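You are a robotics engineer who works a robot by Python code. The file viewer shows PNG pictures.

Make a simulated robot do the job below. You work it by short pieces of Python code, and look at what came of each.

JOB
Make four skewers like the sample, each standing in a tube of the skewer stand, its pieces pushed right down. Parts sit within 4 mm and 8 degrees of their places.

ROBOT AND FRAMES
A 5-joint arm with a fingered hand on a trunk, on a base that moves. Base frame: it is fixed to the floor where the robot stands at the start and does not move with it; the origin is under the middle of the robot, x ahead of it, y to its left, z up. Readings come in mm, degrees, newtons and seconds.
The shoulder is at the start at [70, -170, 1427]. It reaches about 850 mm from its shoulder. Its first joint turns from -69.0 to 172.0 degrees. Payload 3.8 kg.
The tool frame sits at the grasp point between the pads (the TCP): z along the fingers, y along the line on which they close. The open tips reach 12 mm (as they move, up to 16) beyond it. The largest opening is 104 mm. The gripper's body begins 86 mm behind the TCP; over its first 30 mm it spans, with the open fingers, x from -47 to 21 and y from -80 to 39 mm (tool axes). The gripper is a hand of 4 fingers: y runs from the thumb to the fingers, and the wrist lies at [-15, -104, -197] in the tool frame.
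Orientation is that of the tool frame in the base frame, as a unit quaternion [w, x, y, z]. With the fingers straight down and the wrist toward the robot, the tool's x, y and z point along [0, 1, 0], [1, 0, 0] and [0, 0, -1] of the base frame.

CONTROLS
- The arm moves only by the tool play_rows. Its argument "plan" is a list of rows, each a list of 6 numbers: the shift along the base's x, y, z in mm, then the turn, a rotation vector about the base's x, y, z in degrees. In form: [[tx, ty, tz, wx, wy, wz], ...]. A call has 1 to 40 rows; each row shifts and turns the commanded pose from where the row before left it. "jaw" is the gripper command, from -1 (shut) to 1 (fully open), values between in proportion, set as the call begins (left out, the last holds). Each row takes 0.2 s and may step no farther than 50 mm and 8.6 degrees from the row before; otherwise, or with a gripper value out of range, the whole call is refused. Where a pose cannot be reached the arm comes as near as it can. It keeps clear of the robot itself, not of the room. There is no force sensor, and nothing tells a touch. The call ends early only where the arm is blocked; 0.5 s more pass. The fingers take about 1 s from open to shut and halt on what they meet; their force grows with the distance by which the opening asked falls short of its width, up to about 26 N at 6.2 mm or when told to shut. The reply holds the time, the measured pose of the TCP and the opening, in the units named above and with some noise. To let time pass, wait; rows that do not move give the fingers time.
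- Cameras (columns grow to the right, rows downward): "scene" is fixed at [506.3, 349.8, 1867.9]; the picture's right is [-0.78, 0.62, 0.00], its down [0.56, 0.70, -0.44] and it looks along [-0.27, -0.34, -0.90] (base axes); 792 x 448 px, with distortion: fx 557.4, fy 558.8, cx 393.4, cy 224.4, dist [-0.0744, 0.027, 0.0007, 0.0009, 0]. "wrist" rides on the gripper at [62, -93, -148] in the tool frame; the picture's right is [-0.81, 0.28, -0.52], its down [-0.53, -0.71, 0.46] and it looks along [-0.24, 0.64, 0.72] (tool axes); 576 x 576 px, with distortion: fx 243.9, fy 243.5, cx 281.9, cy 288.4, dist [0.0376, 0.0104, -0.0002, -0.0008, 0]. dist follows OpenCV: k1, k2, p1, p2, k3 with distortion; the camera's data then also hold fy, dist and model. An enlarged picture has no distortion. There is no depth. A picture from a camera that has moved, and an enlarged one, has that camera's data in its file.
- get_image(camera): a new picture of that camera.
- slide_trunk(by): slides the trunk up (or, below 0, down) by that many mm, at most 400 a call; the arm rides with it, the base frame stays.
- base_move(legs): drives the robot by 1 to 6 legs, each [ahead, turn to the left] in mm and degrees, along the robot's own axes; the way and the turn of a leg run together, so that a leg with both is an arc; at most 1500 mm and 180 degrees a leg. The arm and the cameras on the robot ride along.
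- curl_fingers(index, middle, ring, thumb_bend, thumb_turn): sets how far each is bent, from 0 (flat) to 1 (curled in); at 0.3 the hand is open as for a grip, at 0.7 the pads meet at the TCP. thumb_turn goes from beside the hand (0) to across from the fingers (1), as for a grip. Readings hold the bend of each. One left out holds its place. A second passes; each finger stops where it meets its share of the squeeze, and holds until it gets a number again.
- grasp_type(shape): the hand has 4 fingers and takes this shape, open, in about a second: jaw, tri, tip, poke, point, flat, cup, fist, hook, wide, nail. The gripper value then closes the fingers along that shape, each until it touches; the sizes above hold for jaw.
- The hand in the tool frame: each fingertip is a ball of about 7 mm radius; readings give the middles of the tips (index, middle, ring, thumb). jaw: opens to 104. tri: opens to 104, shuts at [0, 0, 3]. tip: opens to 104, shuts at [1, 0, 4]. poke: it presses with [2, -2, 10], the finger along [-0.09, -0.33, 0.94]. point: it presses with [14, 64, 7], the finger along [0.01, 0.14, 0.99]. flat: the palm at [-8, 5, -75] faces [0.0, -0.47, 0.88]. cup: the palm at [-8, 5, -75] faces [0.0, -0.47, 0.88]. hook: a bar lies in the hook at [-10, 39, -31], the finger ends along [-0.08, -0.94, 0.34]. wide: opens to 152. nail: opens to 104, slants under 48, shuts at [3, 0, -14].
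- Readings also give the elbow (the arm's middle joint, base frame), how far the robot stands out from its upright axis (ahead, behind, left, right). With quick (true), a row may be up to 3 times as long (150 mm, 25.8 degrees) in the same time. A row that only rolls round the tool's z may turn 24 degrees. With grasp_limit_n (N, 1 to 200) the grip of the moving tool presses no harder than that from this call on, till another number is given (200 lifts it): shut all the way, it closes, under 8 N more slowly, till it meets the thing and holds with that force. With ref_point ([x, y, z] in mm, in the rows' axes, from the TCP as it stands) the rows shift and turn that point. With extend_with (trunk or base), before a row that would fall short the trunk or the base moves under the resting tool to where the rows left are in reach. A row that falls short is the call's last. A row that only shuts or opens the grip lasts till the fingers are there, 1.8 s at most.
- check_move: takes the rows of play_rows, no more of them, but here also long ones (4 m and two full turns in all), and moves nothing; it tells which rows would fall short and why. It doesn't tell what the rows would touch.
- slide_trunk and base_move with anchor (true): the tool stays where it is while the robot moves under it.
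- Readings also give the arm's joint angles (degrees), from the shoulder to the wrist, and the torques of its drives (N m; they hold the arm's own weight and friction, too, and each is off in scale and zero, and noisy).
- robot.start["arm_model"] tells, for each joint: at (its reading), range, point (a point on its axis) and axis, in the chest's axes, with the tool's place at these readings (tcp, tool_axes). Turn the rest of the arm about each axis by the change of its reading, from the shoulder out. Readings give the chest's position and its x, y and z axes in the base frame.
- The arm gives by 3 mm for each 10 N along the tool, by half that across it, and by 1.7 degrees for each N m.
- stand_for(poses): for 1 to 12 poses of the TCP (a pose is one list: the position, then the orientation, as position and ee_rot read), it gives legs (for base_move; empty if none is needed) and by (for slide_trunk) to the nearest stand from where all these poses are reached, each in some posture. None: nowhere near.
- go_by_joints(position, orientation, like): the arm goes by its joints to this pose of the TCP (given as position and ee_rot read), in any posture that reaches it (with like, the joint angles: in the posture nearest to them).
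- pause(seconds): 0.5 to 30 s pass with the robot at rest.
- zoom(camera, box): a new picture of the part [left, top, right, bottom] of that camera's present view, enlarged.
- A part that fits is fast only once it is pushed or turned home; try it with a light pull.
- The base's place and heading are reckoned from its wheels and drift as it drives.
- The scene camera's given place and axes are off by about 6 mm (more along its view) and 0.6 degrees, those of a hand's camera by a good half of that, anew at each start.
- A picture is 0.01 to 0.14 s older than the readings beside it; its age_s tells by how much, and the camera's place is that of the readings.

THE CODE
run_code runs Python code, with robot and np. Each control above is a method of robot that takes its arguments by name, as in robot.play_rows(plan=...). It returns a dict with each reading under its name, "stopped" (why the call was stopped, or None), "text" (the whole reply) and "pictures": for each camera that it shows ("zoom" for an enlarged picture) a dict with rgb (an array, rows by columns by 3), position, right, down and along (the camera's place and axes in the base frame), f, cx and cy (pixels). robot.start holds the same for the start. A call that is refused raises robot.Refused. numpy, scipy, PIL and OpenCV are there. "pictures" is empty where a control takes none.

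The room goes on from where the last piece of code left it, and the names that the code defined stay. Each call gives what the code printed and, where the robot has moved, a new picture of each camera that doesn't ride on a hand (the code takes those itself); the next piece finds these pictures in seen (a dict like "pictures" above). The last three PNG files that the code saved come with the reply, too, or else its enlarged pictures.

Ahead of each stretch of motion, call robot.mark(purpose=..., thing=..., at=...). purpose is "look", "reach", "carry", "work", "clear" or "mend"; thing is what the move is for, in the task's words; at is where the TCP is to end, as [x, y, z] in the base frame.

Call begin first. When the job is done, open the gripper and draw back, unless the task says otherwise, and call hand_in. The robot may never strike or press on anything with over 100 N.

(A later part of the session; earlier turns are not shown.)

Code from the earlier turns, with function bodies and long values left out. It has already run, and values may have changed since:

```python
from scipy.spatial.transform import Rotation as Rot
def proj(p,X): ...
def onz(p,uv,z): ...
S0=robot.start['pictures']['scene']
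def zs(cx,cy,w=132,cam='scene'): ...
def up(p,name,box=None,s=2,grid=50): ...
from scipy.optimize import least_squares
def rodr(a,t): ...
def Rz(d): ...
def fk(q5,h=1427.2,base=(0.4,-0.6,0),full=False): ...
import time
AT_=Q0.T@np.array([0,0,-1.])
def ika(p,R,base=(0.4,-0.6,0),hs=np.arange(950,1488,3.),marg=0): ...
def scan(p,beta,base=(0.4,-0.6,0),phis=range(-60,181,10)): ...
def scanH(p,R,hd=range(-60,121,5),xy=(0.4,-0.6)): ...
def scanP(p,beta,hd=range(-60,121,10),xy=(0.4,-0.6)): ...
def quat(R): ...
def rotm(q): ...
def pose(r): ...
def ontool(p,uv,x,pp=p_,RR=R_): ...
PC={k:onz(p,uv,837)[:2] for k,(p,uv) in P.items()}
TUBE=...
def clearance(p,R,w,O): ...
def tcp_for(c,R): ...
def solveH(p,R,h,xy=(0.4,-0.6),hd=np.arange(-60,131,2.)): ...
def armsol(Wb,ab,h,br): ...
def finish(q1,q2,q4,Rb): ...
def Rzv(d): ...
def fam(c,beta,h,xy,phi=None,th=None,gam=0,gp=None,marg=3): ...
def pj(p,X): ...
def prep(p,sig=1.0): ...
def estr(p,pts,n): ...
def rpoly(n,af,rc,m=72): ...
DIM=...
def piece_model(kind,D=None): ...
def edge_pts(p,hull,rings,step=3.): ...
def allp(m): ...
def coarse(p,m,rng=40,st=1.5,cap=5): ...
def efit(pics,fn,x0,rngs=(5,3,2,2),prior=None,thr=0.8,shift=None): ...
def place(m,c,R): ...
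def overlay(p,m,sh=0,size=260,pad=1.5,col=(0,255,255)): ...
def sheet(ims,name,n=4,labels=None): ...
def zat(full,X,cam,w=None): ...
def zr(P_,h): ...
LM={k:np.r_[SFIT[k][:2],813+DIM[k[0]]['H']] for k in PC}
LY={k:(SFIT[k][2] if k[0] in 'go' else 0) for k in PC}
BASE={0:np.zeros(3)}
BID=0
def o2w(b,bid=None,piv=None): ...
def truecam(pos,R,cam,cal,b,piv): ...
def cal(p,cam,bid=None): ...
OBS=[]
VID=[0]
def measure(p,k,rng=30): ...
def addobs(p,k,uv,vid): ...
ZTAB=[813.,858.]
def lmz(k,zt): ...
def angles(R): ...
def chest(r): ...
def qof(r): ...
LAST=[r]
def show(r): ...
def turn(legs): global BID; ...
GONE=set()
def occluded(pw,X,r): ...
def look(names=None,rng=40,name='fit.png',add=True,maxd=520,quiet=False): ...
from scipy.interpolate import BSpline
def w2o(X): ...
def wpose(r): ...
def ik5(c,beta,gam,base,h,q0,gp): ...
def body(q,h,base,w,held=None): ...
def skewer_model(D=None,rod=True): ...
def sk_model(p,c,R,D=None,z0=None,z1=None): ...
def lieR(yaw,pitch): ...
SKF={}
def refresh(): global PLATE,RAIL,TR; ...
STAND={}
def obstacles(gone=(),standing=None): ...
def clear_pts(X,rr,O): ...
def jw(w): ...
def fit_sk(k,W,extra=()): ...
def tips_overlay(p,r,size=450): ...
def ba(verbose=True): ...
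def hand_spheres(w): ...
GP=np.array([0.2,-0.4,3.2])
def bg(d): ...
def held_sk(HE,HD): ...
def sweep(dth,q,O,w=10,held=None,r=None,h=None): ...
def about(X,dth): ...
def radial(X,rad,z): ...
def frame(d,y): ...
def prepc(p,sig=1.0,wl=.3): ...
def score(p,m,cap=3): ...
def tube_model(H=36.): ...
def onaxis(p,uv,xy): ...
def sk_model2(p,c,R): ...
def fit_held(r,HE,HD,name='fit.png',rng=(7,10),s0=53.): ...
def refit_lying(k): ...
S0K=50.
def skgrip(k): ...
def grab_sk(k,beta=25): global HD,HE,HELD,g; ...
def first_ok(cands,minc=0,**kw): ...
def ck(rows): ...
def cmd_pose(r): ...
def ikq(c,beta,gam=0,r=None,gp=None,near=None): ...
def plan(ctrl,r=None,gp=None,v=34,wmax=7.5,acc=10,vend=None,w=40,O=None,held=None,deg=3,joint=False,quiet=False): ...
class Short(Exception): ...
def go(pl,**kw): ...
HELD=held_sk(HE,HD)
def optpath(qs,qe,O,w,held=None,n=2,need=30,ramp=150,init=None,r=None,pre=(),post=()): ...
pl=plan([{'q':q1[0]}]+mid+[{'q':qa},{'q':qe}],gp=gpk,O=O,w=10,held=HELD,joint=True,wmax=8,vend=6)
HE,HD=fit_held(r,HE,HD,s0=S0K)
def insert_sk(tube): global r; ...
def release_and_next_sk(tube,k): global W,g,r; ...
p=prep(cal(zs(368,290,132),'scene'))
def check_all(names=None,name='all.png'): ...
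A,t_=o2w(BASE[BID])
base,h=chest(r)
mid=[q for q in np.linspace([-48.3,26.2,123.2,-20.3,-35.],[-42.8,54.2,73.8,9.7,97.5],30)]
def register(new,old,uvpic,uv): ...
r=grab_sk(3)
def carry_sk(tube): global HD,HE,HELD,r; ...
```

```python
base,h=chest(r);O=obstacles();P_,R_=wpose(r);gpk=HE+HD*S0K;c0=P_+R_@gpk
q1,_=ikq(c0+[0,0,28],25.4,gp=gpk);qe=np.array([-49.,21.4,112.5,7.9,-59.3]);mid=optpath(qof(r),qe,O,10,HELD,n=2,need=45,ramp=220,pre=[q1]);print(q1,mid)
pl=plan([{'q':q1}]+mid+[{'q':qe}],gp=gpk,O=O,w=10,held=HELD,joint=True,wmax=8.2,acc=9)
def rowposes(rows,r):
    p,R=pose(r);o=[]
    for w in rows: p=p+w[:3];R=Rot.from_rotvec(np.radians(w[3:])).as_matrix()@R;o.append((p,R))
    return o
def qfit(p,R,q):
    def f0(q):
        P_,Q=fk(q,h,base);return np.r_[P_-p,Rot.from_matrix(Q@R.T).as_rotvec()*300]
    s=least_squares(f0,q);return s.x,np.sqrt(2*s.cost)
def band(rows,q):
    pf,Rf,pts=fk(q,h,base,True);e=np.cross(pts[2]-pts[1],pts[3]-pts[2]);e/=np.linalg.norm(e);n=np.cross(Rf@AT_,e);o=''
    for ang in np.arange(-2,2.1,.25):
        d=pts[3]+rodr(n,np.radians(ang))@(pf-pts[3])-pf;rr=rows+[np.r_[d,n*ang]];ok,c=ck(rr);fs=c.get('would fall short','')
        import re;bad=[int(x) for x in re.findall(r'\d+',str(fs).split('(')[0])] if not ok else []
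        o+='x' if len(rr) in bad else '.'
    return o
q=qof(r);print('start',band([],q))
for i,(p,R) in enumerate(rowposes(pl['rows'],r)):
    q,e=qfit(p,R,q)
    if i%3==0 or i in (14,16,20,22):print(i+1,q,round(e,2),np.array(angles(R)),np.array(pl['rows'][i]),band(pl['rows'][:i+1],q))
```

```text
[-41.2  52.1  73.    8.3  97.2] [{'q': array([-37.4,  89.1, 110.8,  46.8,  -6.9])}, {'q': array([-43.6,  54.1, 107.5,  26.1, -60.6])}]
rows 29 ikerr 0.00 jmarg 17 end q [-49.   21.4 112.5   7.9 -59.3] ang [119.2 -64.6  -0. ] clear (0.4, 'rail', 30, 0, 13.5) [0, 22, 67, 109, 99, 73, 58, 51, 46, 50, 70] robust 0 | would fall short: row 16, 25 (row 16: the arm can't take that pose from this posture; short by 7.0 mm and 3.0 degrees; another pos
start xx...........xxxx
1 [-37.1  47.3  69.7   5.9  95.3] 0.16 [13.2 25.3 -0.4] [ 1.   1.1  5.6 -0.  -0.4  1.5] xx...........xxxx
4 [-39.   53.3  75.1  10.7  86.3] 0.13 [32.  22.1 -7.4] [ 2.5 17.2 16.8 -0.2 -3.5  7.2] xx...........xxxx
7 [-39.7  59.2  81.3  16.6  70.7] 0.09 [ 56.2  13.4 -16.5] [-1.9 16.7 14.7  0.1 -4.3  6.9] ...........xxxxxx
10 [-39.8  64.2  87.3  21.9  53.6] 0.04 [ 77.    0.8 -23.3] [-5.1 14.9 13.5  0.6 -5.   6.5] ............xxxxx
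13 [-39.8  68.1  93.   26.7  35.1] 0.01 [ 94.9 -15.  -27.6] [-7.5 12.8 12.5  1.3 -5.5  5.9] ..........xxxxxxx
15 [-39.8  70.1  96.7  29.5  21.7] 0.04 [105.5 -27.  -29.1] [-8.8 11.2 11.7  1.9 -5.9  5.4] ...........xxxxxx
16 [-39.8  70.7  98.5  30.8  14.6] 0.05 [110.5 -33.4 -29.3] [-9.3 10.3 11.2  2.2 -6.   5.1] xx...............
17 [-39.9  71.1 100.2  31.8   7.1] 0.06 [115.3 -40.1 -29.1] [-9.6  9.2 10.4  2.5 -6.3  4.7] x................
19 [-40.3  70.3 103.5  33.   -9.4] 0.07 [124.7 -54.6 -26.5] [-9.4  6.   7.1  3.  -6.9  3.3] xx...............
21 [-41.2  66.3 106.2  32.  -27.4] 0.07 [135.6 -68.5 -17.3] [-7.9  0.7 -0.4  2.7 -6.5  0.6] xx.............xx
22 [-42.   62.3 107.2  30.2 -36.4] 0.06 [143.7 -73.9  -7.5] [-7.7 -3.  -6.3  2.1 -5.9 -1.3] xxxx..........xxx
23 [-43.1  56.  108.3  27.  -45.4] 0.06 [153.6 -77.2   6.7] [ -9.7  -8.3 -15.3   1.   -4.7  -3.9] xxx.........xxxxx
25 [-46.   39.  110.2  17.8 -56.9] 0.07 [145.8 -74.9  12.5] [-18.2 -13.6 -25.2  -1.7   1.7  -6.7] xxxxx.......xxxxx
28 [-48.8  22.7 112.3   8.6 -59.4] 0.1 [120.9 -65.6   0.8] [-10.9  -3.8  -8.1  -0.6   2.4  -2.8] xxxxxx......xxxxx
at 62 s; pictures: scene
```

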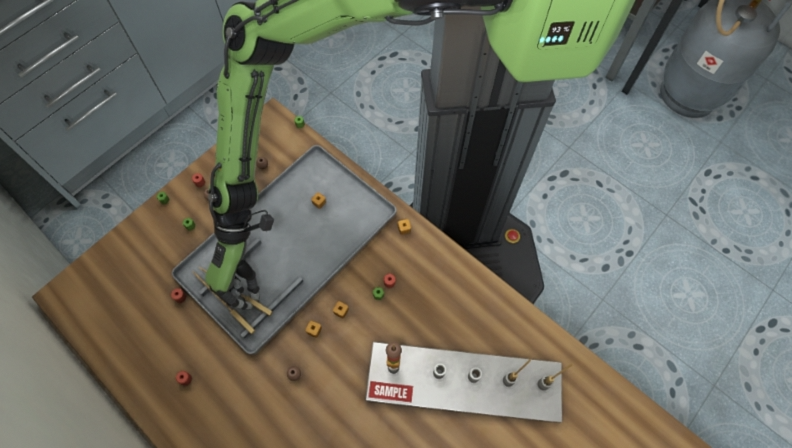

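```python
import re
def badrows(rows):
    ok,c=ck(rows);return [] if ok else [int(x) for x in re.findall(r'\d+',c['text'].split('(')[0])]
def centre_rows(rows,r,Qr):
    "Qr: my joints at each row"
    base,h=chest(r);p0,R0_=pose(r);n=len(rows);PS=rowposes(rows,r);AXs=[]
    for q in Qr:
        pf,Rf,pts=fk(q,h,base,True);e=np.cross(pts[2]-pts[1],pts[3]-pts[2]);e/=np.linalg.norm(e);AXs.append((np.cross(Rf@AT_,e),pts[3]-pf))
    def tilt(i,a):
        p,R=PS[i];nn,w=AXs[i];Rr=rodr(nn,np.radians(a));return p+w-Rr@w,Rr@R
    def build(poses):
        o=[];pa,Ra=p0,R0_
        for pb,Rb in poses:o.append([float(x) for x in np.r_[pb-pa,np.degrees(Rot.from_matrix(Rb@Ra.T).as_rotvec())]]);pa,Ra=pb,Rb
        return o
    kn=[-1];kv=[0.];j=-1;wid=[]
    while j<n-1:
        j=min(j+(3 if j>=0 else 1),n-1);cor=np.interp(np.arange(j+1),kn,kv);pre=[tilt(i,cor[i]) for i in range(j+1)]
        b=badrows(build(pre))
        if b:
            j=b[0]-1
            if j<=kn[-1]:return None
            pre=pre[:j+1]
        good=lambda a:not badrows(build(pre[:-1]+[tilt(j,a)]))
        c=next((cor[j]+d for d in (0,-.6,.6,-1.2,1.2) if good(cor[j]+d)),None)
        if c is None:return None
        ed=[]
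        for s in (-1,1):
            lo,hi=0,2.6
            for _ in range(4):
                m=(lo+hi)/2
                if good(c+s*m):lo=m
                else:hi=m
            ed.append(c+s*lo)
        kn.append(j);kv.append(np.mean(ed));wid.append((ed[1]-ed[0])/2)
    cor=np.interp(np.arange(n),kn,kv);out=build([tilt(i,cor[i]) for i in range(n)]);print('   centred',np.array(kv),'half width',np.array(wid))
    return out if not badrows(out) and min(wid)>.35 else None
def firm(pl,r=None):
    r=r or LAST[0]
    if pl['ok'] and pl['rob']==2:return pl
    global base,h
    base,h=chest(r);q=qof(r);Qr=[]
    for p,R in rowposes(pl['rows'],r):q,e=qfit(p,R,q);Qr.append(q)
    rows=centre_rows(pl['rows'],r,Qr);assert rows is not None
    assert max(np.linalg.norm(w[3:]) for w in rows)<8.6
    return dict(pl,rows=rows,ok=True,rob=2)
def optpath(qs,qe,O,w,held=None,n=2,need=30,ramp=150,init=None,r=None,pre=(),post=()):
    "middle control postures that keep clear of things"
    r=r or LAST[0];base,h=chest(r);A,t_=o2w(BASE[BID]);ts=np.linspace(0,1,29)
    def cl(q):
        X,rr,ID=body(q,h,base,w,held);a,b=clear_pts(X@A.T+t_,rr,O);return min(a[0],b[0])
    cs,ce=cl(qs),cl(qe);a=pre[-1] if len(pre) else qs;b=post[0] if len(post) else qe
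    x0=np.array([a+(b-a)*(i+1)/(n+1) for i in range(n)]) if init is None else np.array(init)
    def f(x):
        C=np.vstack([qs,*pre,x.reshape(-1,5),*post,qe]);k=min(3,len(C)-1);Q=BSpline(np.r_[np.zeros(k),np.linspace(0,1,len(C)-k+1),np.ones(k)],C,k)(ts)
        nd=np.minimum(need,np.minimum(cs+ramp*ts**1.5*2,ce+ramp*(1-ts)**1.5*2))
        return np.r_[[max(0,d-cl(q))*1.5 for d,q in zip(nd,Q)],(np.diff(C,axis=0)*[1,1,1,.8,.6]).ravel()*.3,np.maximum(0,min(3,qs[1],qe[1])-Q[:,1])*2,np.maximum(0,-59-Q[:,0])*2,np.maximum(0,Q[:,2]-138)*2]
    s=least_squares(f,x0.ravel(),max_nfev=15,diff_step=1e-3);return [{'q':q} for q in s.x.reshape(-1,5)]
t0=time.time();mid=optpath(qof(r),qe,O,10,HELD,n=2,need=35,ramp=150,pre=[q1]);print(mid,time.time()-t0)
pl=plan([{'q':q1}]+mid+[{'q':qe}],gp=gpk,O=O,w=10,held=HELD,joint=True,wmax=8.,acc=9);pl=firm(pl);print(time.time()-t0)
```

```text
[{'q': array([-38.1,  55.7,  89.8,  13.5,  47.6])}, {'q': array([-42.8,  41.1, 101. ,  11.2,  -6.4])}] 15.278350830078125
rows 23 ikerr 0.00 jmarg 17 end q [-49.   21.4 112.5   7.9 -59.3] ang [119.2 -64.6  -0. ] clear (0.4, 'rail', 30, 0, 13.5) [0, 14, 29, 41, 41, 44, 46, 41, 44, 52, 70] robust 2 | every row is in reach
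17.409319162368774
at 62 s; pictures: scene
```

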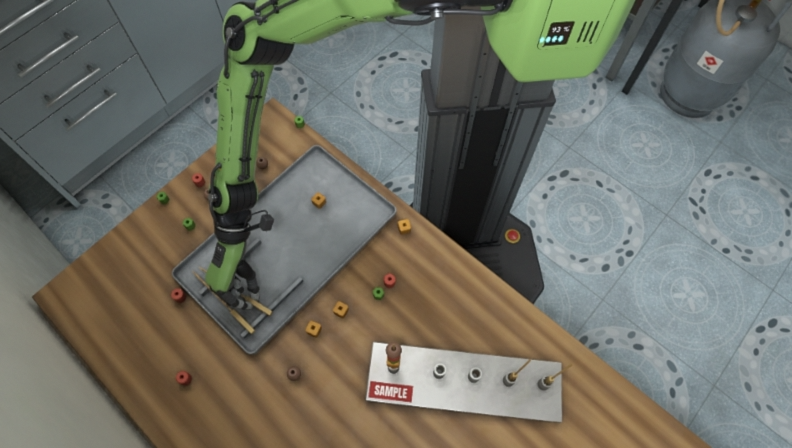

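```python
print(pl['prof'][:16]);dth=82.33-base[2]
robot.mark(purpose='carry',thing='skewer',at=[float(v) for v in w2o([*TUBE[2],866])])
r=go(pl);assert sweep(dth,qof(r),obstacles(),held=HELD)[0]>28
r=turn([[0,round(dth+.3,1)]]);print(r['fingertips'])
look(['t1','t2'],rng=60,name='look.png');ba(False);refresh();print(BASE[BID])
HE,HD=fit_held(r,HE,HD,s0=S0K);print(HE,bg(HD))
```

```text
[0, 3, 5, 7, 6, 7, 9, 11, 14, 16, 18, 21, 23, 25, 26, 28]
t 66.8 stop None tcp [319.7  86.3 940.9] ang [118.2 -65.   -1. ] w 4.2 q [-49.2  21.3 112.3   8.6 -59.4] chest [-48.7 -20.7  57.6] 1425.3 tq [-4.22, 2.91, 5.12, 0.85, 0.17]
   miss [-0.05  0.14 -0.15] [ 0.53 -0.08  0.02]
t 68.6 stop None tcp [243.5 228.3 940.8] ang [143.1 -65.   -0.8] w 4.2 q [-49.1  21.3 112.2   8.6 -59.4] chest [-48.7 -21.   82.1] 1425.3 tq [-4.59, 2.59, 5.2, 0.86, 0.17]
[[1.8, 8.5, 3.8], [-7.2, -2.2, -58.6], [-24.8, -3.8, -65.9], [0.0, -8.9, 2.6]]
t1 [-14.7  17.3  -1.6] 0.25 0.82 2.4 True
t2 [-10.8  14.3  -1. ] 0.24 0.77 2.5 True
[-0.4  0.   0.8]
held [-0.1 -1.7  2.4  4.9  0.4 -3.8 -2.1  3.2] 0.26 [np.float64(0.22), np.float64(0.92)] end [242.2 232.1 891. ] tilt [-1.6  0.9] side view differs by 0.6 mm
[44.5 -2.6 22.2] (-64.7289267743659, -5.001005728891657)
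at 69 s; pictures: scene, look.png, fit.png
```

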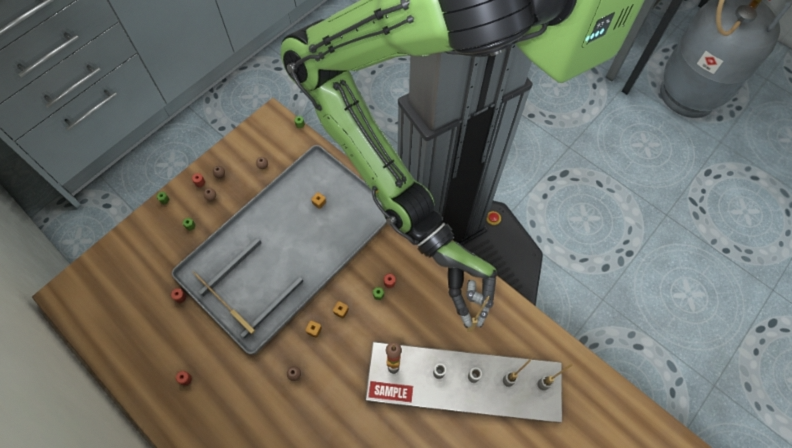

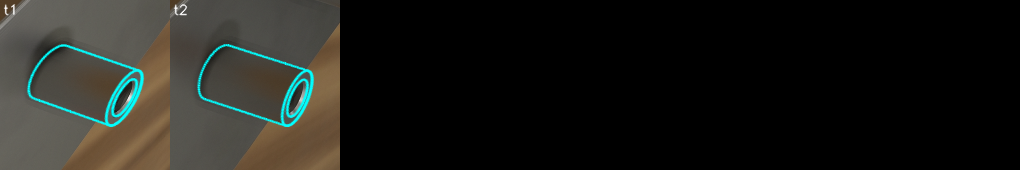

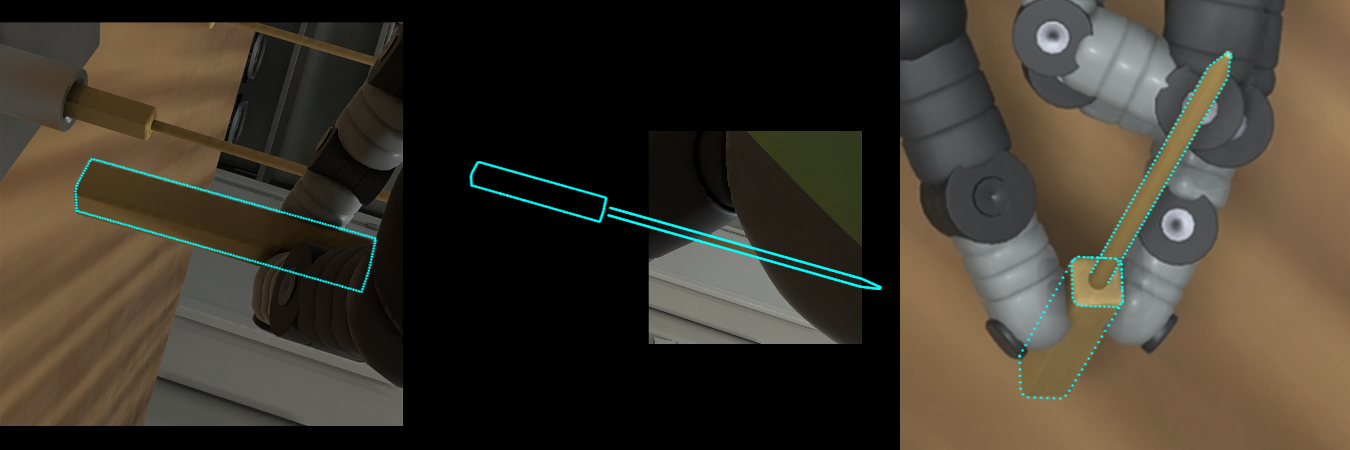

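```python
def hover_sk(tube):
    global r,HE,HD,HELD
    b_,g_=bg(HD);HELD=held_sk(HE,HD);T=np.r_[TUBE[tube],ZTAB[1]]
    pl=firm(plan([np.r_[T+[-3,-8,38],b_,g_],np.r_[T+[0,0,9],b_,g_]],gp=HE,O=obstacles(),w=10,held=HELD,v=25,acc=8,vend=5));assert pl['cl'][0]>5
    r=go(pl);print(r['fingertips'])
    W,o=look(['t%d'%k for k in (tube,tube-1) if k>0],rng=30,name=None);ba(False);refresh();print(BASE[BID],TUBE[tube])
    HE,HD=fit_held(r,HE,HD,s0=S0K);print(HE,bg(HD))
    pw=prep(cal(zs(*proj(W,T+[0,0,12]),110,'wrist'),'wrist'));up(pw,'w.png',s=1.)
hover_sk(2)
```

```text
rows 7 ikerr 0.00 jmarg 17 end q [-35.9  19.5 100.7   7.6 -55.9] ang [134.4 -64.7  -5. ] clear (8.0, 'tube2', 30, 80, 54.7) [70, 61, 52, 45, 38, 32, 28, 23, 19, 14, 8] robust 1 | every row is in reach
   centred [0.  0.2 0.1 0.1] half width [0.5 0.6 0.8]
t 70.4 stop None tcp [278.7 290.9 906.9] ang [133.8 -64.7  -4.6] w 4.2 q [-35.9  19.3 101.    7.1 -56.2] chest [-48.8 -20.6  82.1] 1425.3 tq [-1.63, 3.68, 5.53, 0.71, 0.21]
   miss [0.53 1.4  0.15] [-0.16 -0.07 -0.13]
[[1.8, 8.5, 3.8], [-7.2, -2.2, -58.6], [-24.8, -3.8, -65.9], [0.0, -8.9, 2.6]]
t2 [ 5.2 -5.2  1.2] 0.25 0.8 2.6 True
t1 [ 7.4 -8.1  2.2] 0.27 0.87 2.4 True
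[-0.8 -0.3  0.7] [274.6 294.4]
held [ 0.7 -2.1  2.6  5.   0.1 -3.6  1.6 -2.9] 0.26 [np.float64(0.23), np.float64(0.92)] end [276.6 294.3 857.3] tilt [-0.  0.] side view differs by 0.5 mm
[44.2 -3.4 22.4] (-64.66463613928177, -4.71158500541799)
at 70 s; pictures: scene, fit.png, w.png
```

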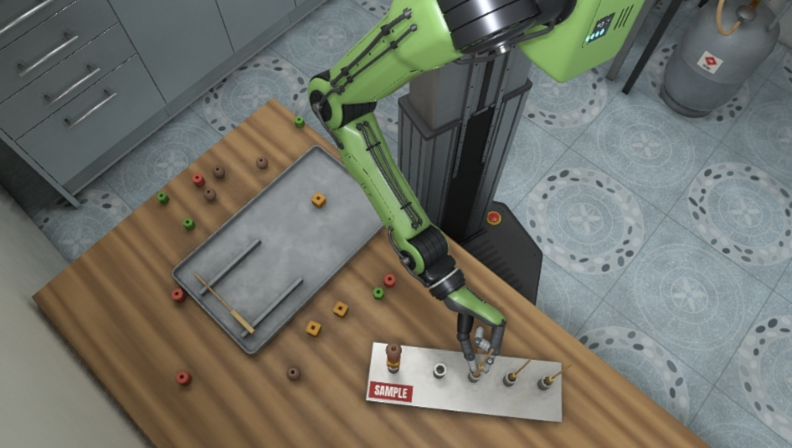

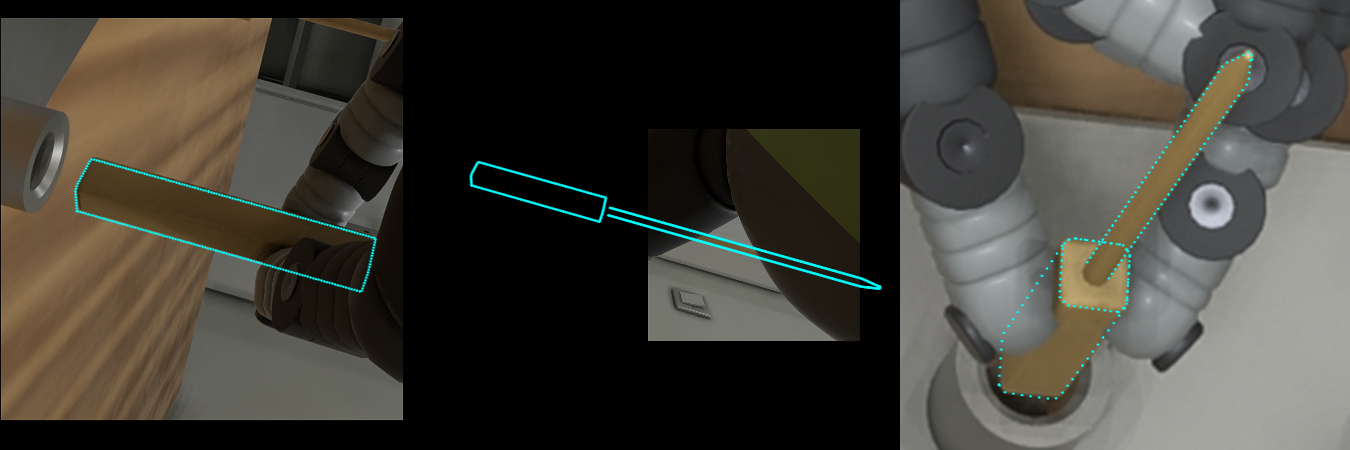

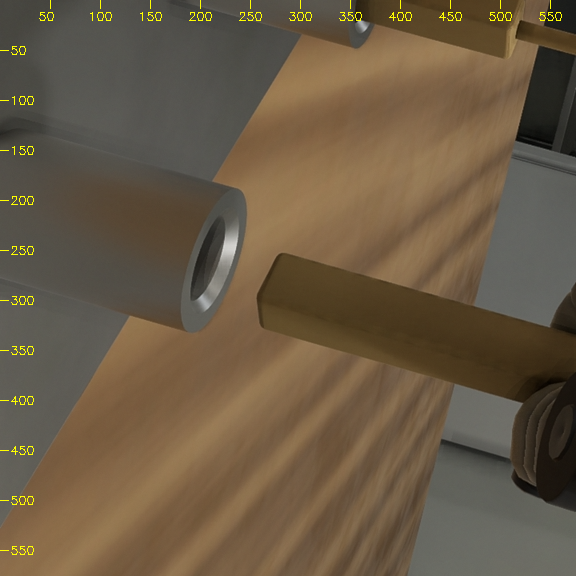

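```python
def insert_sk(tube):
    global r
    b_,g_=bg(HD);T=np.r_[TUBE[tube],ZTAB[1]]
    pl=firm(plan([np.r_[T+[0,0,6],b_,g_],np.r_[T+[0,0,1],b_,g_],np.r_[T+[0,0,-12],b_,g_],np.r_[T+[0,0,-33.5],b_,g_]],gp=HE,O=obstacles(),w=10,v=7,acc=2.5,vend=2.5))
    robot.mark(purpose='carry',thing='skewer',at=[float(v) for v in pl['p']])
    r=go(pl);P_,R_=wpose(r);print('end',P_+R_@HE,r['fingertips'])
    W=cal(robot.get_image(camera='wrist')['pictures']['wrist'],'wrist')
    pw=prep(cal(zs(*proj(W,T+[0,0,12]),130,'wrist'),'wrist'));ps=prep(cal(zs(*proj(S0,T+[0,0,60]),132),'scene'))
    m=sk_model2(ps,np.r_[T[:2],814.4],Rz(135))
    sheet([pw['rgb'],overlay(ps,m,size=576,pad=1.5)],'fit.png',2)
insert_sk(2)
```

```text
rows 9 ikerr 0.00 jmarg 30 end q [-31.4  14.7  90.1  13.1 -59.3] ang [131.7 -64.7  -4.7] clear (6.7, 'tube2', 3, 80, 45.5) [32, 32, 31, 31, 31, 31, 31, 31, 26, 18, 7] robust 2 | every row is in reach
t 72.7 stop None tcp [275.7 290.1 864.3] ang [130.7 -64.8  -4.9] w 4.1 q [-31.6  14.4  90.3  13.3 -59.7] chest [-48.8 -20.6  82.1] 1425.3 tq [-1.59, 2.23, 5.24, 0.89, 0.14]
   miss [-1.12 -1.05  0.25] [ 0.12 -0.02 -0.12]
end [273.6 293.4 814.7] [[1.8, 8.5, 3.8], [-7.2, -2.2, -58.6], [-24.8, -3.8, -65.9], [0.4, -10.2, 3.1]]
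at 73 s; pictures: scene, fit.png
```

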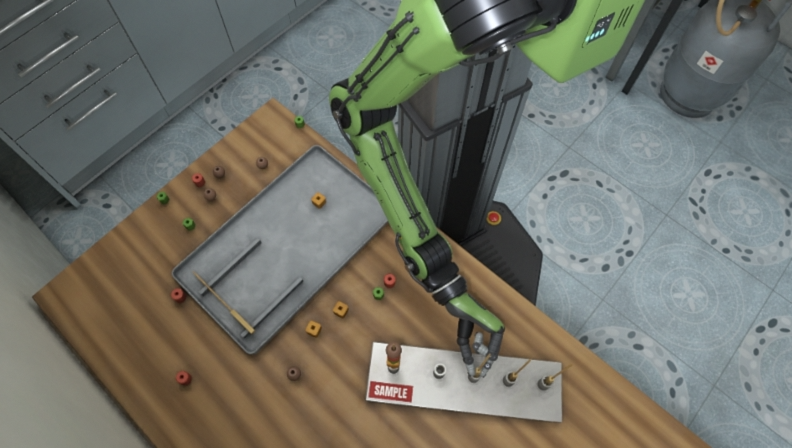

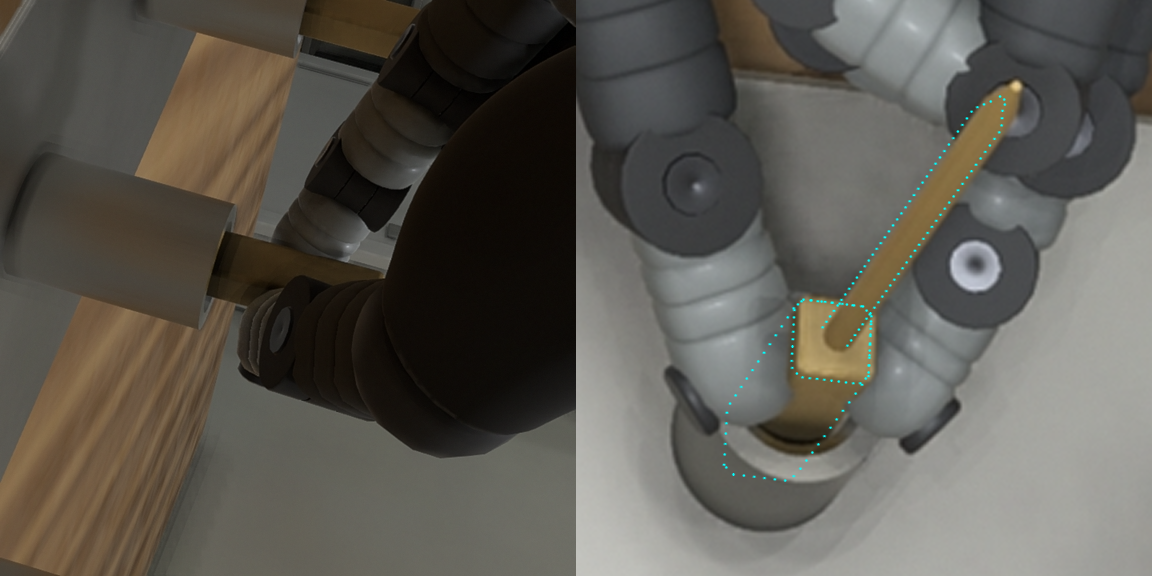

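```python
def first_ok(cands,minc=0,**kw):
    for c in cands:
        pl=plan(c,**kw)
        if pl['ok'] and (pl['cl'] is None or pl['cl'][0]>=minc): return firm(pl)
    raise RuntimeError('no plan')
tube,k=2,4
robot.mark(purpose='clear',thing='skewer',at=[float(v) for v in w2o(radial([*TUBE[tube],0],390,925))])
r=show(robot.play_rows(plan=[[0,0,0,0,0,0]],jaw=jw(26)));STAND[tube]=0
base,h=chest(r);refit_lying(k);g=skgrip(k);F=fam(w2o(g),25,h,base[:2],phi=SKF[k][3]+90-BASE[BID][2]);print(F);dth=F[0][1]-base[2]
P_,R_=wpose(r);c0=P_+R_@GP;ph=angles(R_)[0];lean=Rz(ph+90)@np.array([1.,0,0]);b0=angles(R_)[1];C=[]
for da,rad in ((-6,385),(-3,380),(-9,380)):
    e=radial(about(c0,da),rad,940);C.append([np.r_[c0+lean*22+[0,0,14],b0,0],np.r_[c0+lean*42+[4,-12,40],-60,0],np.r_[e,-42,0]])
pl=first_ok(C,O=obstacles(),w=26,wmax=8.,acc=9,minc=3);sw=sweep(dth,pl['q'],obstacles(),w=26);print('sweep',sw);assert sw[0]>25
r=go(pl);robot.mark(purpose='reach',thing='skewer',at=[float(v) for v in w2o(g)])
r=turn([[0,round(dth,1)]]);W,o=look(rng=60,name=None,quiet=True);ba(False);refresh();print(BASE[BID]);refit_lying(k);g=skgrip(k)
qe,e=ikq(g+[0,0,35],25);qa,e=ikq(g+[0,5,60],22,near=qe);O=obstacles()
pl=firm(plan(optpath(qof(r),qe,O,22,n=2,post=[qa],need=50,ramp=200)+[{'q':qa},{'q':qe}],O=O,w=22,joint=True,wmax=8.))
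assert pl['cl'][0]>22
r=go(pl,jaw=jw(22));W,o=look(rng=25,name=None,quiet=True);ba(False);refresh();cal(W,'wrist');refit_lying(k);sheet(fit_sk(k,W),'fit.png',3)
```

```text
t 74.2 stop None tcp [275.5 289.9 864.4] ang [130.7 -64.8  -4.9] w 25.4 q [-31.6  14.4  90.3  13.2 -59.7] chest [-48.8 -20.6  82.1] 1425.3 tq [-1.14, 2.88, 5.16, 0.81, 0.16]
[(np.float64(8.86), np.float64(60.75), array([-34.2,  47.9,  61.6,   7.5, 100.4]))]
rows 8 ikerr 0.00 jmarg 16 end q [-50.5  31.3 124.5 -18.7 -31.9] ang [134.5 -42.    0. ] clear (5.8, 'hdl2', 3, 0, 45.3) [6, 7, 11, 18, 24, 29, 34, 40, 47, 54, 62] robust 2 | every row is in reach
sweep (62.0, 'rod2', 0, 0)
t 76.7 stop None tcp [253.8 213.5 944. ] ang [133.8 -41.9   0. ] w 25.9 q [-50.3  31.  124.8 -19.2 -32.3] chest [-48.8 -20.6  82.1] 1425.3 tq [-3.02, 3.0, 5.38, 0.63, 0.12]
   miss [-0.23 -0.35  1.49] [-0.09  0.06 -0.13]
t 78.4 stop None tcp [317.9  93.  943.1] ang [113.3 -42.1   0.2] w 25.9 q [-50.2  30.8 124.8 -19.3 -32.5] chest [-48.8 -20.3  61.6] 1425.3 tq [-3.08, 3.02, 5.68, 0.54, 0.15]
[-1.2  1.   0.3]
rows 20 ikerr 0.00 jmarg 16 end q [-40.8  54.7  64.5  14.6 101.4] ang [19.7 25.  -0. ] clear (26.8, 'sk4', 0, 80, 49.8) [80, 58, 51, 67, 80, 81, 82, 66, 53, 41, 27] robust 2 | every row is in reach
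t 83.5 stop None tcp [560.4 -84.4 861.8] ang [19.6 24.9  0.2] w 22.9 q [-41.1  54.8  65.   14.4 101.3] chest [-48.7 -20.9  61.7] 1425.3 tq [-0.87, 9.64, 0.59, 0.12, 0.08]
   miss [-0.44 -1.38  0.56] [-0.16  0.13  0.2 ]
4 [551.  -28.6 822.4 -80.5  -0. ] 0.24549762598198444 [np.float64(1.0), np.float64(0.83), np.float64(0.18), np.float64(0.46)]
at 83 s; pictures: scene, fit.png
```

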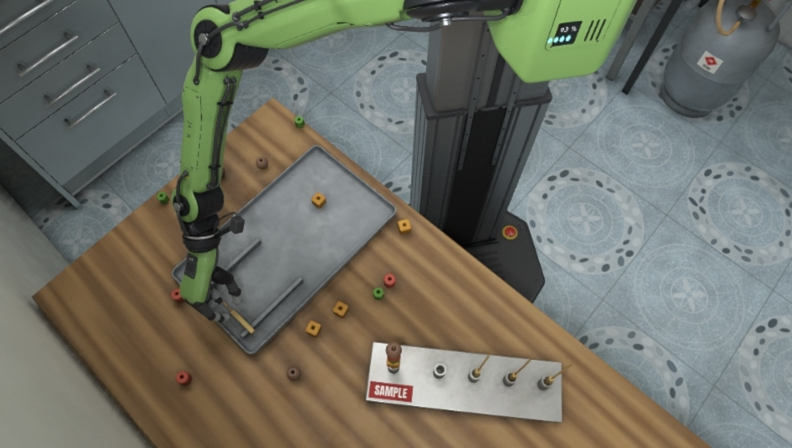

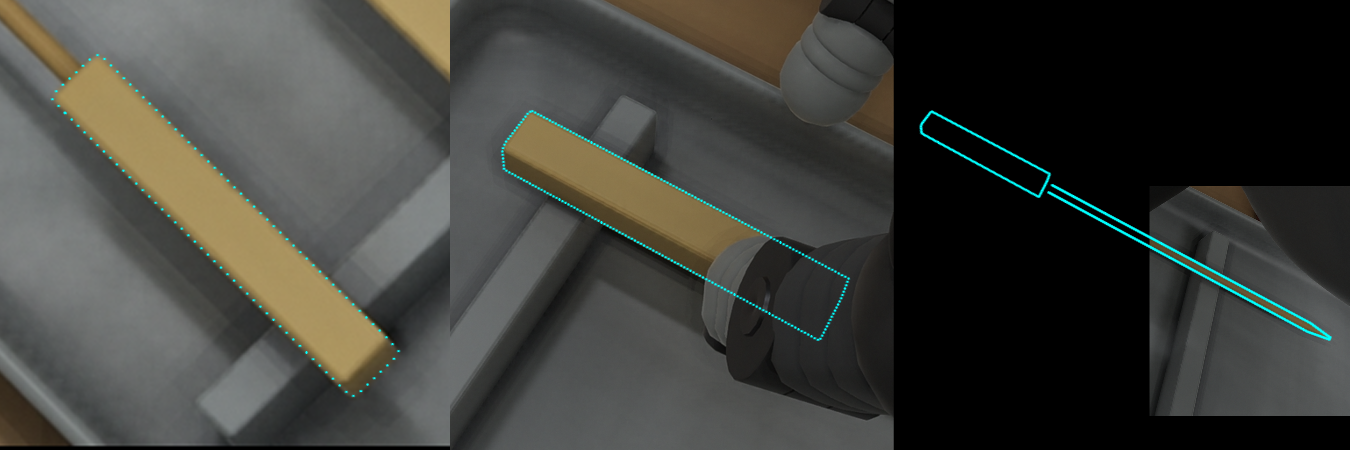

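```python
r=grab_sk(4);assert 'sk4' in GONE
tube=1;base,h=chest(r);P_,R_=wpose(r);gpk=HE+HD*S0K;c0=P_+R_@gpk;b0=angles(R_)[1];b_=bg(HD)[0]
f=np.array(r['fingertips']);yv=f[0]-f[3];yv/=np.linalg.norm(yv);HD=HD-yv*(HD@yv);HD/=np.linalg.norm(HD);HE=gpk-HD*S0K;HELD=held_sk(HE,HD)
F=fam(w2o([*TUBE[tube],866]),b_,h,base[:2],phi=137-BASE[BID][2]);print(F);dth=F[0][1]-base[2];O=obstacles()
q1,_=ikq(c0+[0,0,30],b0,gp=gpk)
for extra,rad in ((-2,395),(-4,388),(0,385)):
    qe,e=ikq(radial(about([*TUBE[tube],0],-dth-extra),rad,935),b_,gp=gpk,near=np.array([-45,20,110,5,-60]))
    sw=sweep(dth,qe,O,held=HELD);print('sweep',sw,qe)
    if sw[0]>35 and qe[1]>4 and qe[0]>-58:break
pl=firm(plan([{'q':q1}]+optpath(qof(r),qe,O,10,HELD,n=2,need=40,ramp=150,pre=[q1])+[{'q':qe}],gp=gpk,O=O,w=10,held=HELD,joint=True,wmax=8.,acc=9));print(pl['prof'][:20])
```

```text
rows 5 ikerr 0.00 jmarg 25 end q [-34.3  47.8  60.1   9.1 100.3] ang [10.3 25.   0. ] clear (3.9, 'rim', 0, 80, 13.8) [38, 34, 31, 27, 24, 20, 17, 13, 10, 7, 4] robust 2 | every row is in reach
t 84.9 stop None tcp [561.1 -82.  824. ] ang [10.  25.1  0.1] w 22.9 q [-34.4  47.7  60.5   8.8 100.3] chest [-48.7 -20.8  61.7] 1425.3 tq [-1.04, 10.19, 0.92, 0.3, 0.09]
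   miss [-0.1   1.92 -1.17] [0.08 0.1  0.13]
off [ 0.4  3.2 -1.4]
t 86.6 stop None tcp [561.2 -82.  824.2] ang [10.  25.1  0.1] w 4.1 q [-34.4  47.8  60.5   8.8 100.3] chest [-48.7 -20.8  61.7] 1425.3 tq [-1.21, 10.12, 1.18, 0.22, 0.14]
[[0.8, 6.8, 4.3], [-9.0, -4.2, -52.6], [-25.0, -7.3, -61.4], [0.6, -10.8, 2.0]]
[43.8 -0.7 22.6] (-64.88462416742385, 2.2115129136567293)
[(np.float64(136.64), np.float64(79.67), array([-35.6,  22.4,  89.8,  17.1, -55. ]))]
sweep (56.5, 'rod2', 0, 18) [-47.8  22.8 110.1   9.5 -58.2]
rows 23 ikerr 0.00 jmarg 18 end q [-47.8  22.8 110.1   9.5 -58.2] ang [123.9 -64.9   0. ] clear (-1.2, 'rail', 30, 0, 13.3) [-1, 16, 27, 42, 48, 57, 68, 48, 39, 48, 68] robust 2 | every row is in reach
[-1, 1, 3, 6, 8, 10, 12, 14, 16, 18, 19, 20, 21, 22, 24, 25, 27, 29, 31, 34]
at 87 s; pictures: scene, fit.png
```

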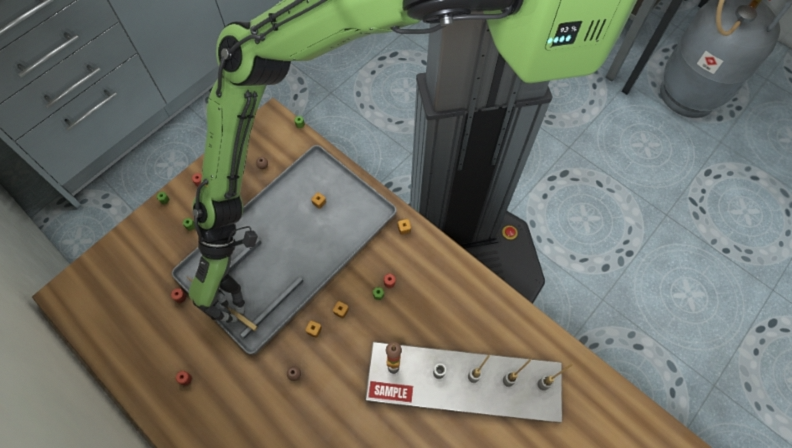

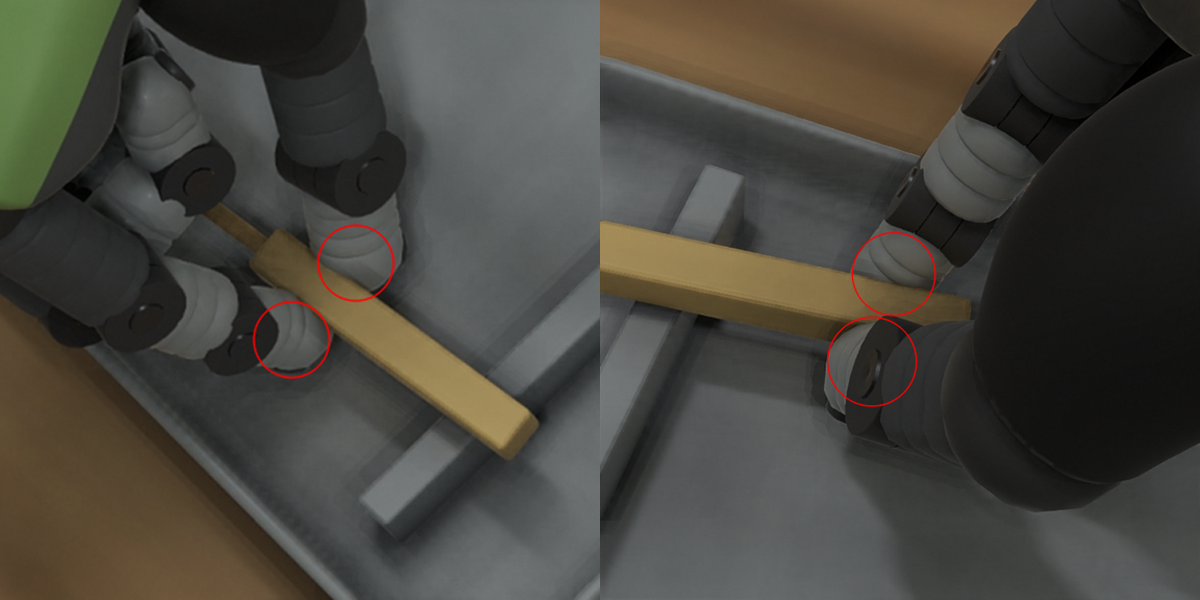

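```python
S0K=48.
robot.mark(purpose='carry',thing='skewer',at=[float(v) for v in w2o([*TUBE[1],864])])
r=go(pl);assert sweep(dth,qof(r),obstacles(),held=HELD)[0]>28
r=turn([[0,round(dth+.3,1)]]);print(r['fingertips'])
look(['t1'],rng=60,name=None);ba(False);refresh();print(BASE[BID])
HE,HD=fit_held(r,HE,HD,s0=S0K,name='fit0.png');print(HE,bg(HD))
assert abs(bg(HD)[0]+65)<6 and np.linalg.norm(HE-[44,-2,22.5])<9
hover_sk(1)
```

```text
t 91.7 stop None tcp [321.7 112.  935.9] ang [122.8 -64.9  -1.1] w 3.7 q [-48.   22.8 110.4   9.6 -57.9] chest [-48.9 -20.7  61.7] 1425.3 tq [-4.51, 3.34, 5.3, 0.79, 0.2]
   miss [0.56 0.34 1.62] [0.38 0.28 0.19]
t 93.3 stop None tcp [262.7 218.4 936.5] ang [140.8 -64.8  -1. ] w 4.4 q [-48.   22.8 110.5   9.5 -57.9] chest [-48.9 -20.8  79.6] 1425.3 tq [-3.53, 3.39, 5.48, 0.78, 0.2]
[[0.8, 6.8, 4.3], [-8.9, -3.4, -58.2], [-24.4, -4.3, -66.0], [-0.5, -10.6, 1.4]]
t1 [-1.6  3.7 -0.1] 0.24 0.83 2.9 True
[-1.4  1.1  0.4]
held [-0.8 -1.3 -0.7  2.4 -0.1  1.  -0.9  1.5] 0.26 [np.float64(0.23), np.float64(0.9)] end [264.4 218.5 886.5] tilt [-3.4  3.6] side view differs by 0.2 mm
[45.  -6.1 21.7] (-65.01681864833346, -12.749690594823702)
rows 7 ikerr 0.00 jmarg 18 end q [-39.2  28.5  95.   20.8 -47.8] ang [129.9 -65.  -12.7] clear (8.0, 'tube1', 30, 80, 54.8) [57, 51, 46, 41, 35, 31, 27, 23, 18, 14, 8] robust 1 | every row is in reach
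   centred [ 0.  -0.2 -0.   0.2] half width [0.9 0.6 0.8]
t 95.3 stop None tcp [322.2 244.1 908. ] ang [128.8 -65.4 -13.1] w 4.3 q [-39.1  27.9  95.1  20.7 -48.4] chest [-48.8 -20.7  79.6] 1425.3 tq [-1.91, 4.42, 4.56, 0.75, 0.14]
   miss [-0.12 -1.14  0.84] [ 0.35 -0.18 -0.37]
[[0.8, 6.8, 4.3], [-8.9, -3.4, -58.2], [-24.4, -4.3, -66.0], [-0.5, -10.6, 1.4]]
[-1.4  1.1  0.4] [320.8 248.9]
held [-1.3  0.2 -2.   3.3 -0.2  1.5 -1.8  4.1] 0.27 [np.float64(0.23), np.float64(0.91)] end [320.  250.1 856.5] tilt [ 0.4 -1.1] side view differs by 0.6 mm
[45.9 -4.3 23.1] (-64.93483195400704, -10.577988054700738)
at 95 s; pictures: scene, fit0.png, fit.png, w.png
```

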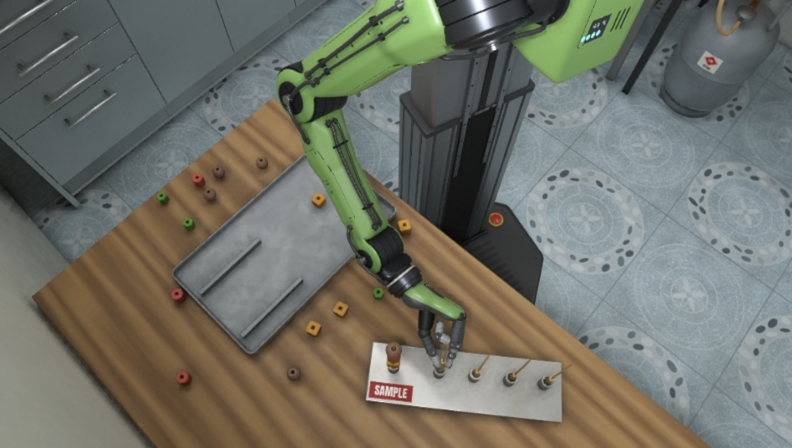

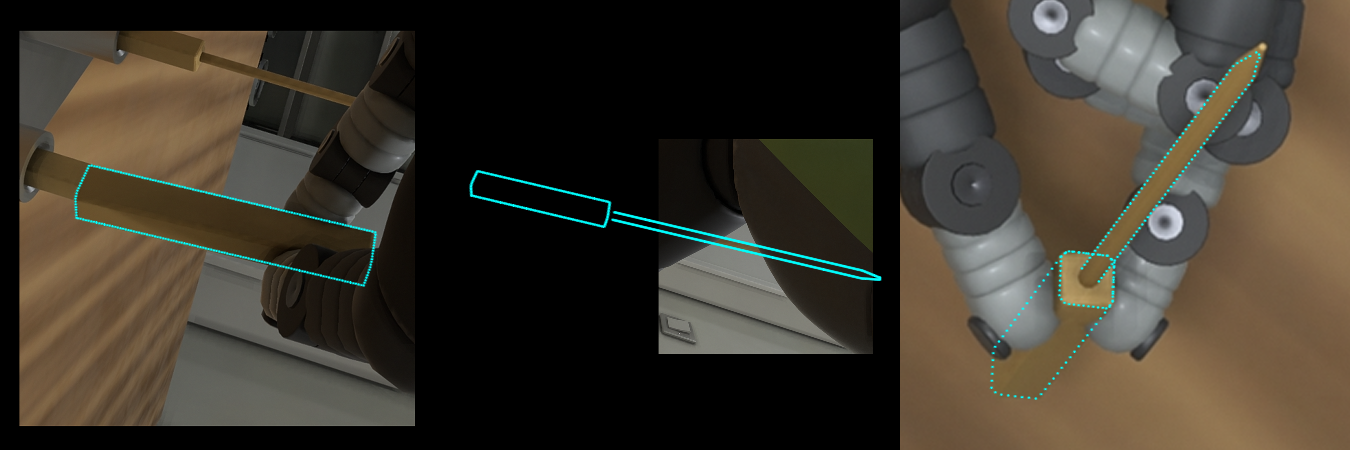

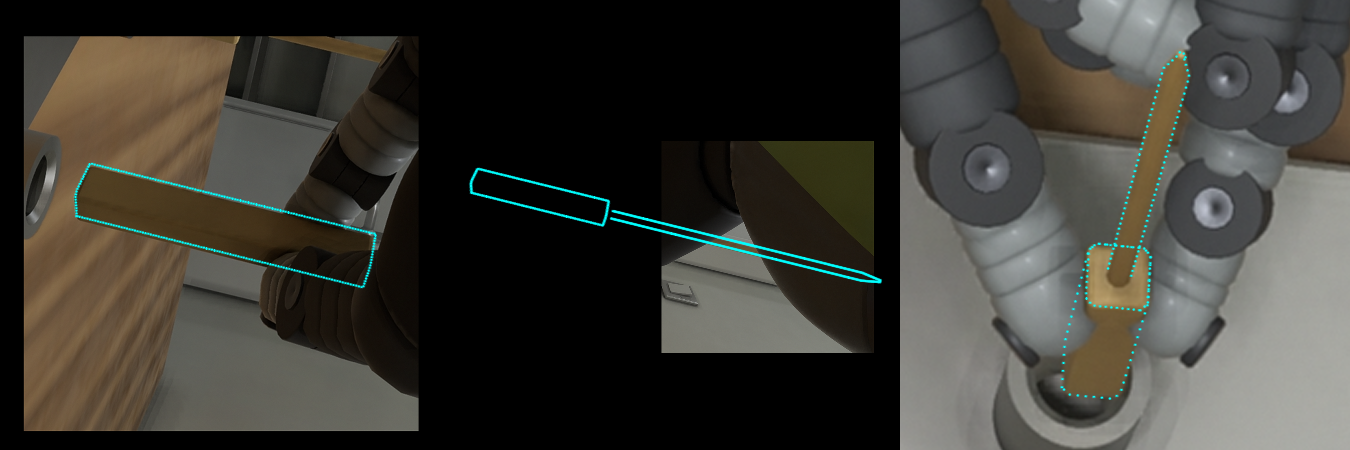

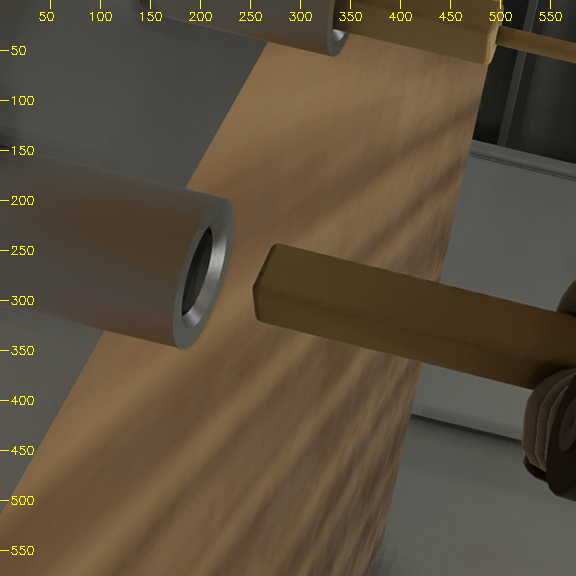

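```python
b_,g_=bg(HD);q,e=ikq(np.r_[TUBE[1],814.5],b_,g_,gp=HE);c=sweep(0,q,[o for o in obstacles() if o[0] not in ('tube1','plate')],w=26);print(c);assert c[0]>10
insert_sk(1)
```

```text
(17.4, 'r5', 16, 0)
rows 9 ikerr 0.00 jmarg 27 end q [-34.6  22.1  86.2  22.9 -52.1] ang [127.  -64.9 -10.6] clear (8.1, 'tube1', 3, 80, 41.5) [32, 32, 31, 32, 32, 32, 33, 33, 28, 19, 8] robust 2 | every row is in reach
t 97.6 stop None tcp [322.5 244.6 864.9] ang [126.3 -65.  -10.6] w 4.0 q [-34.2  21.7  86.   22.8 -52.4] chest [-48.9 -20.8  79.6] 1425.3 tq [-1.73, 4.13, 3.82, 0.59, 0.12]
   miss [-0.11  0.53 -1.03] [ 0.07 -0.06 -0.2 ]
end [320.8 249.5 813.4] [[0.8, 6.8, 4.3], [-8.9, -3.4, -58.2], [-24.4, -4.3, -66.0], [-0.5, -10.6, 1.4]]
at 98 s; pictures: scene, fit.png
```

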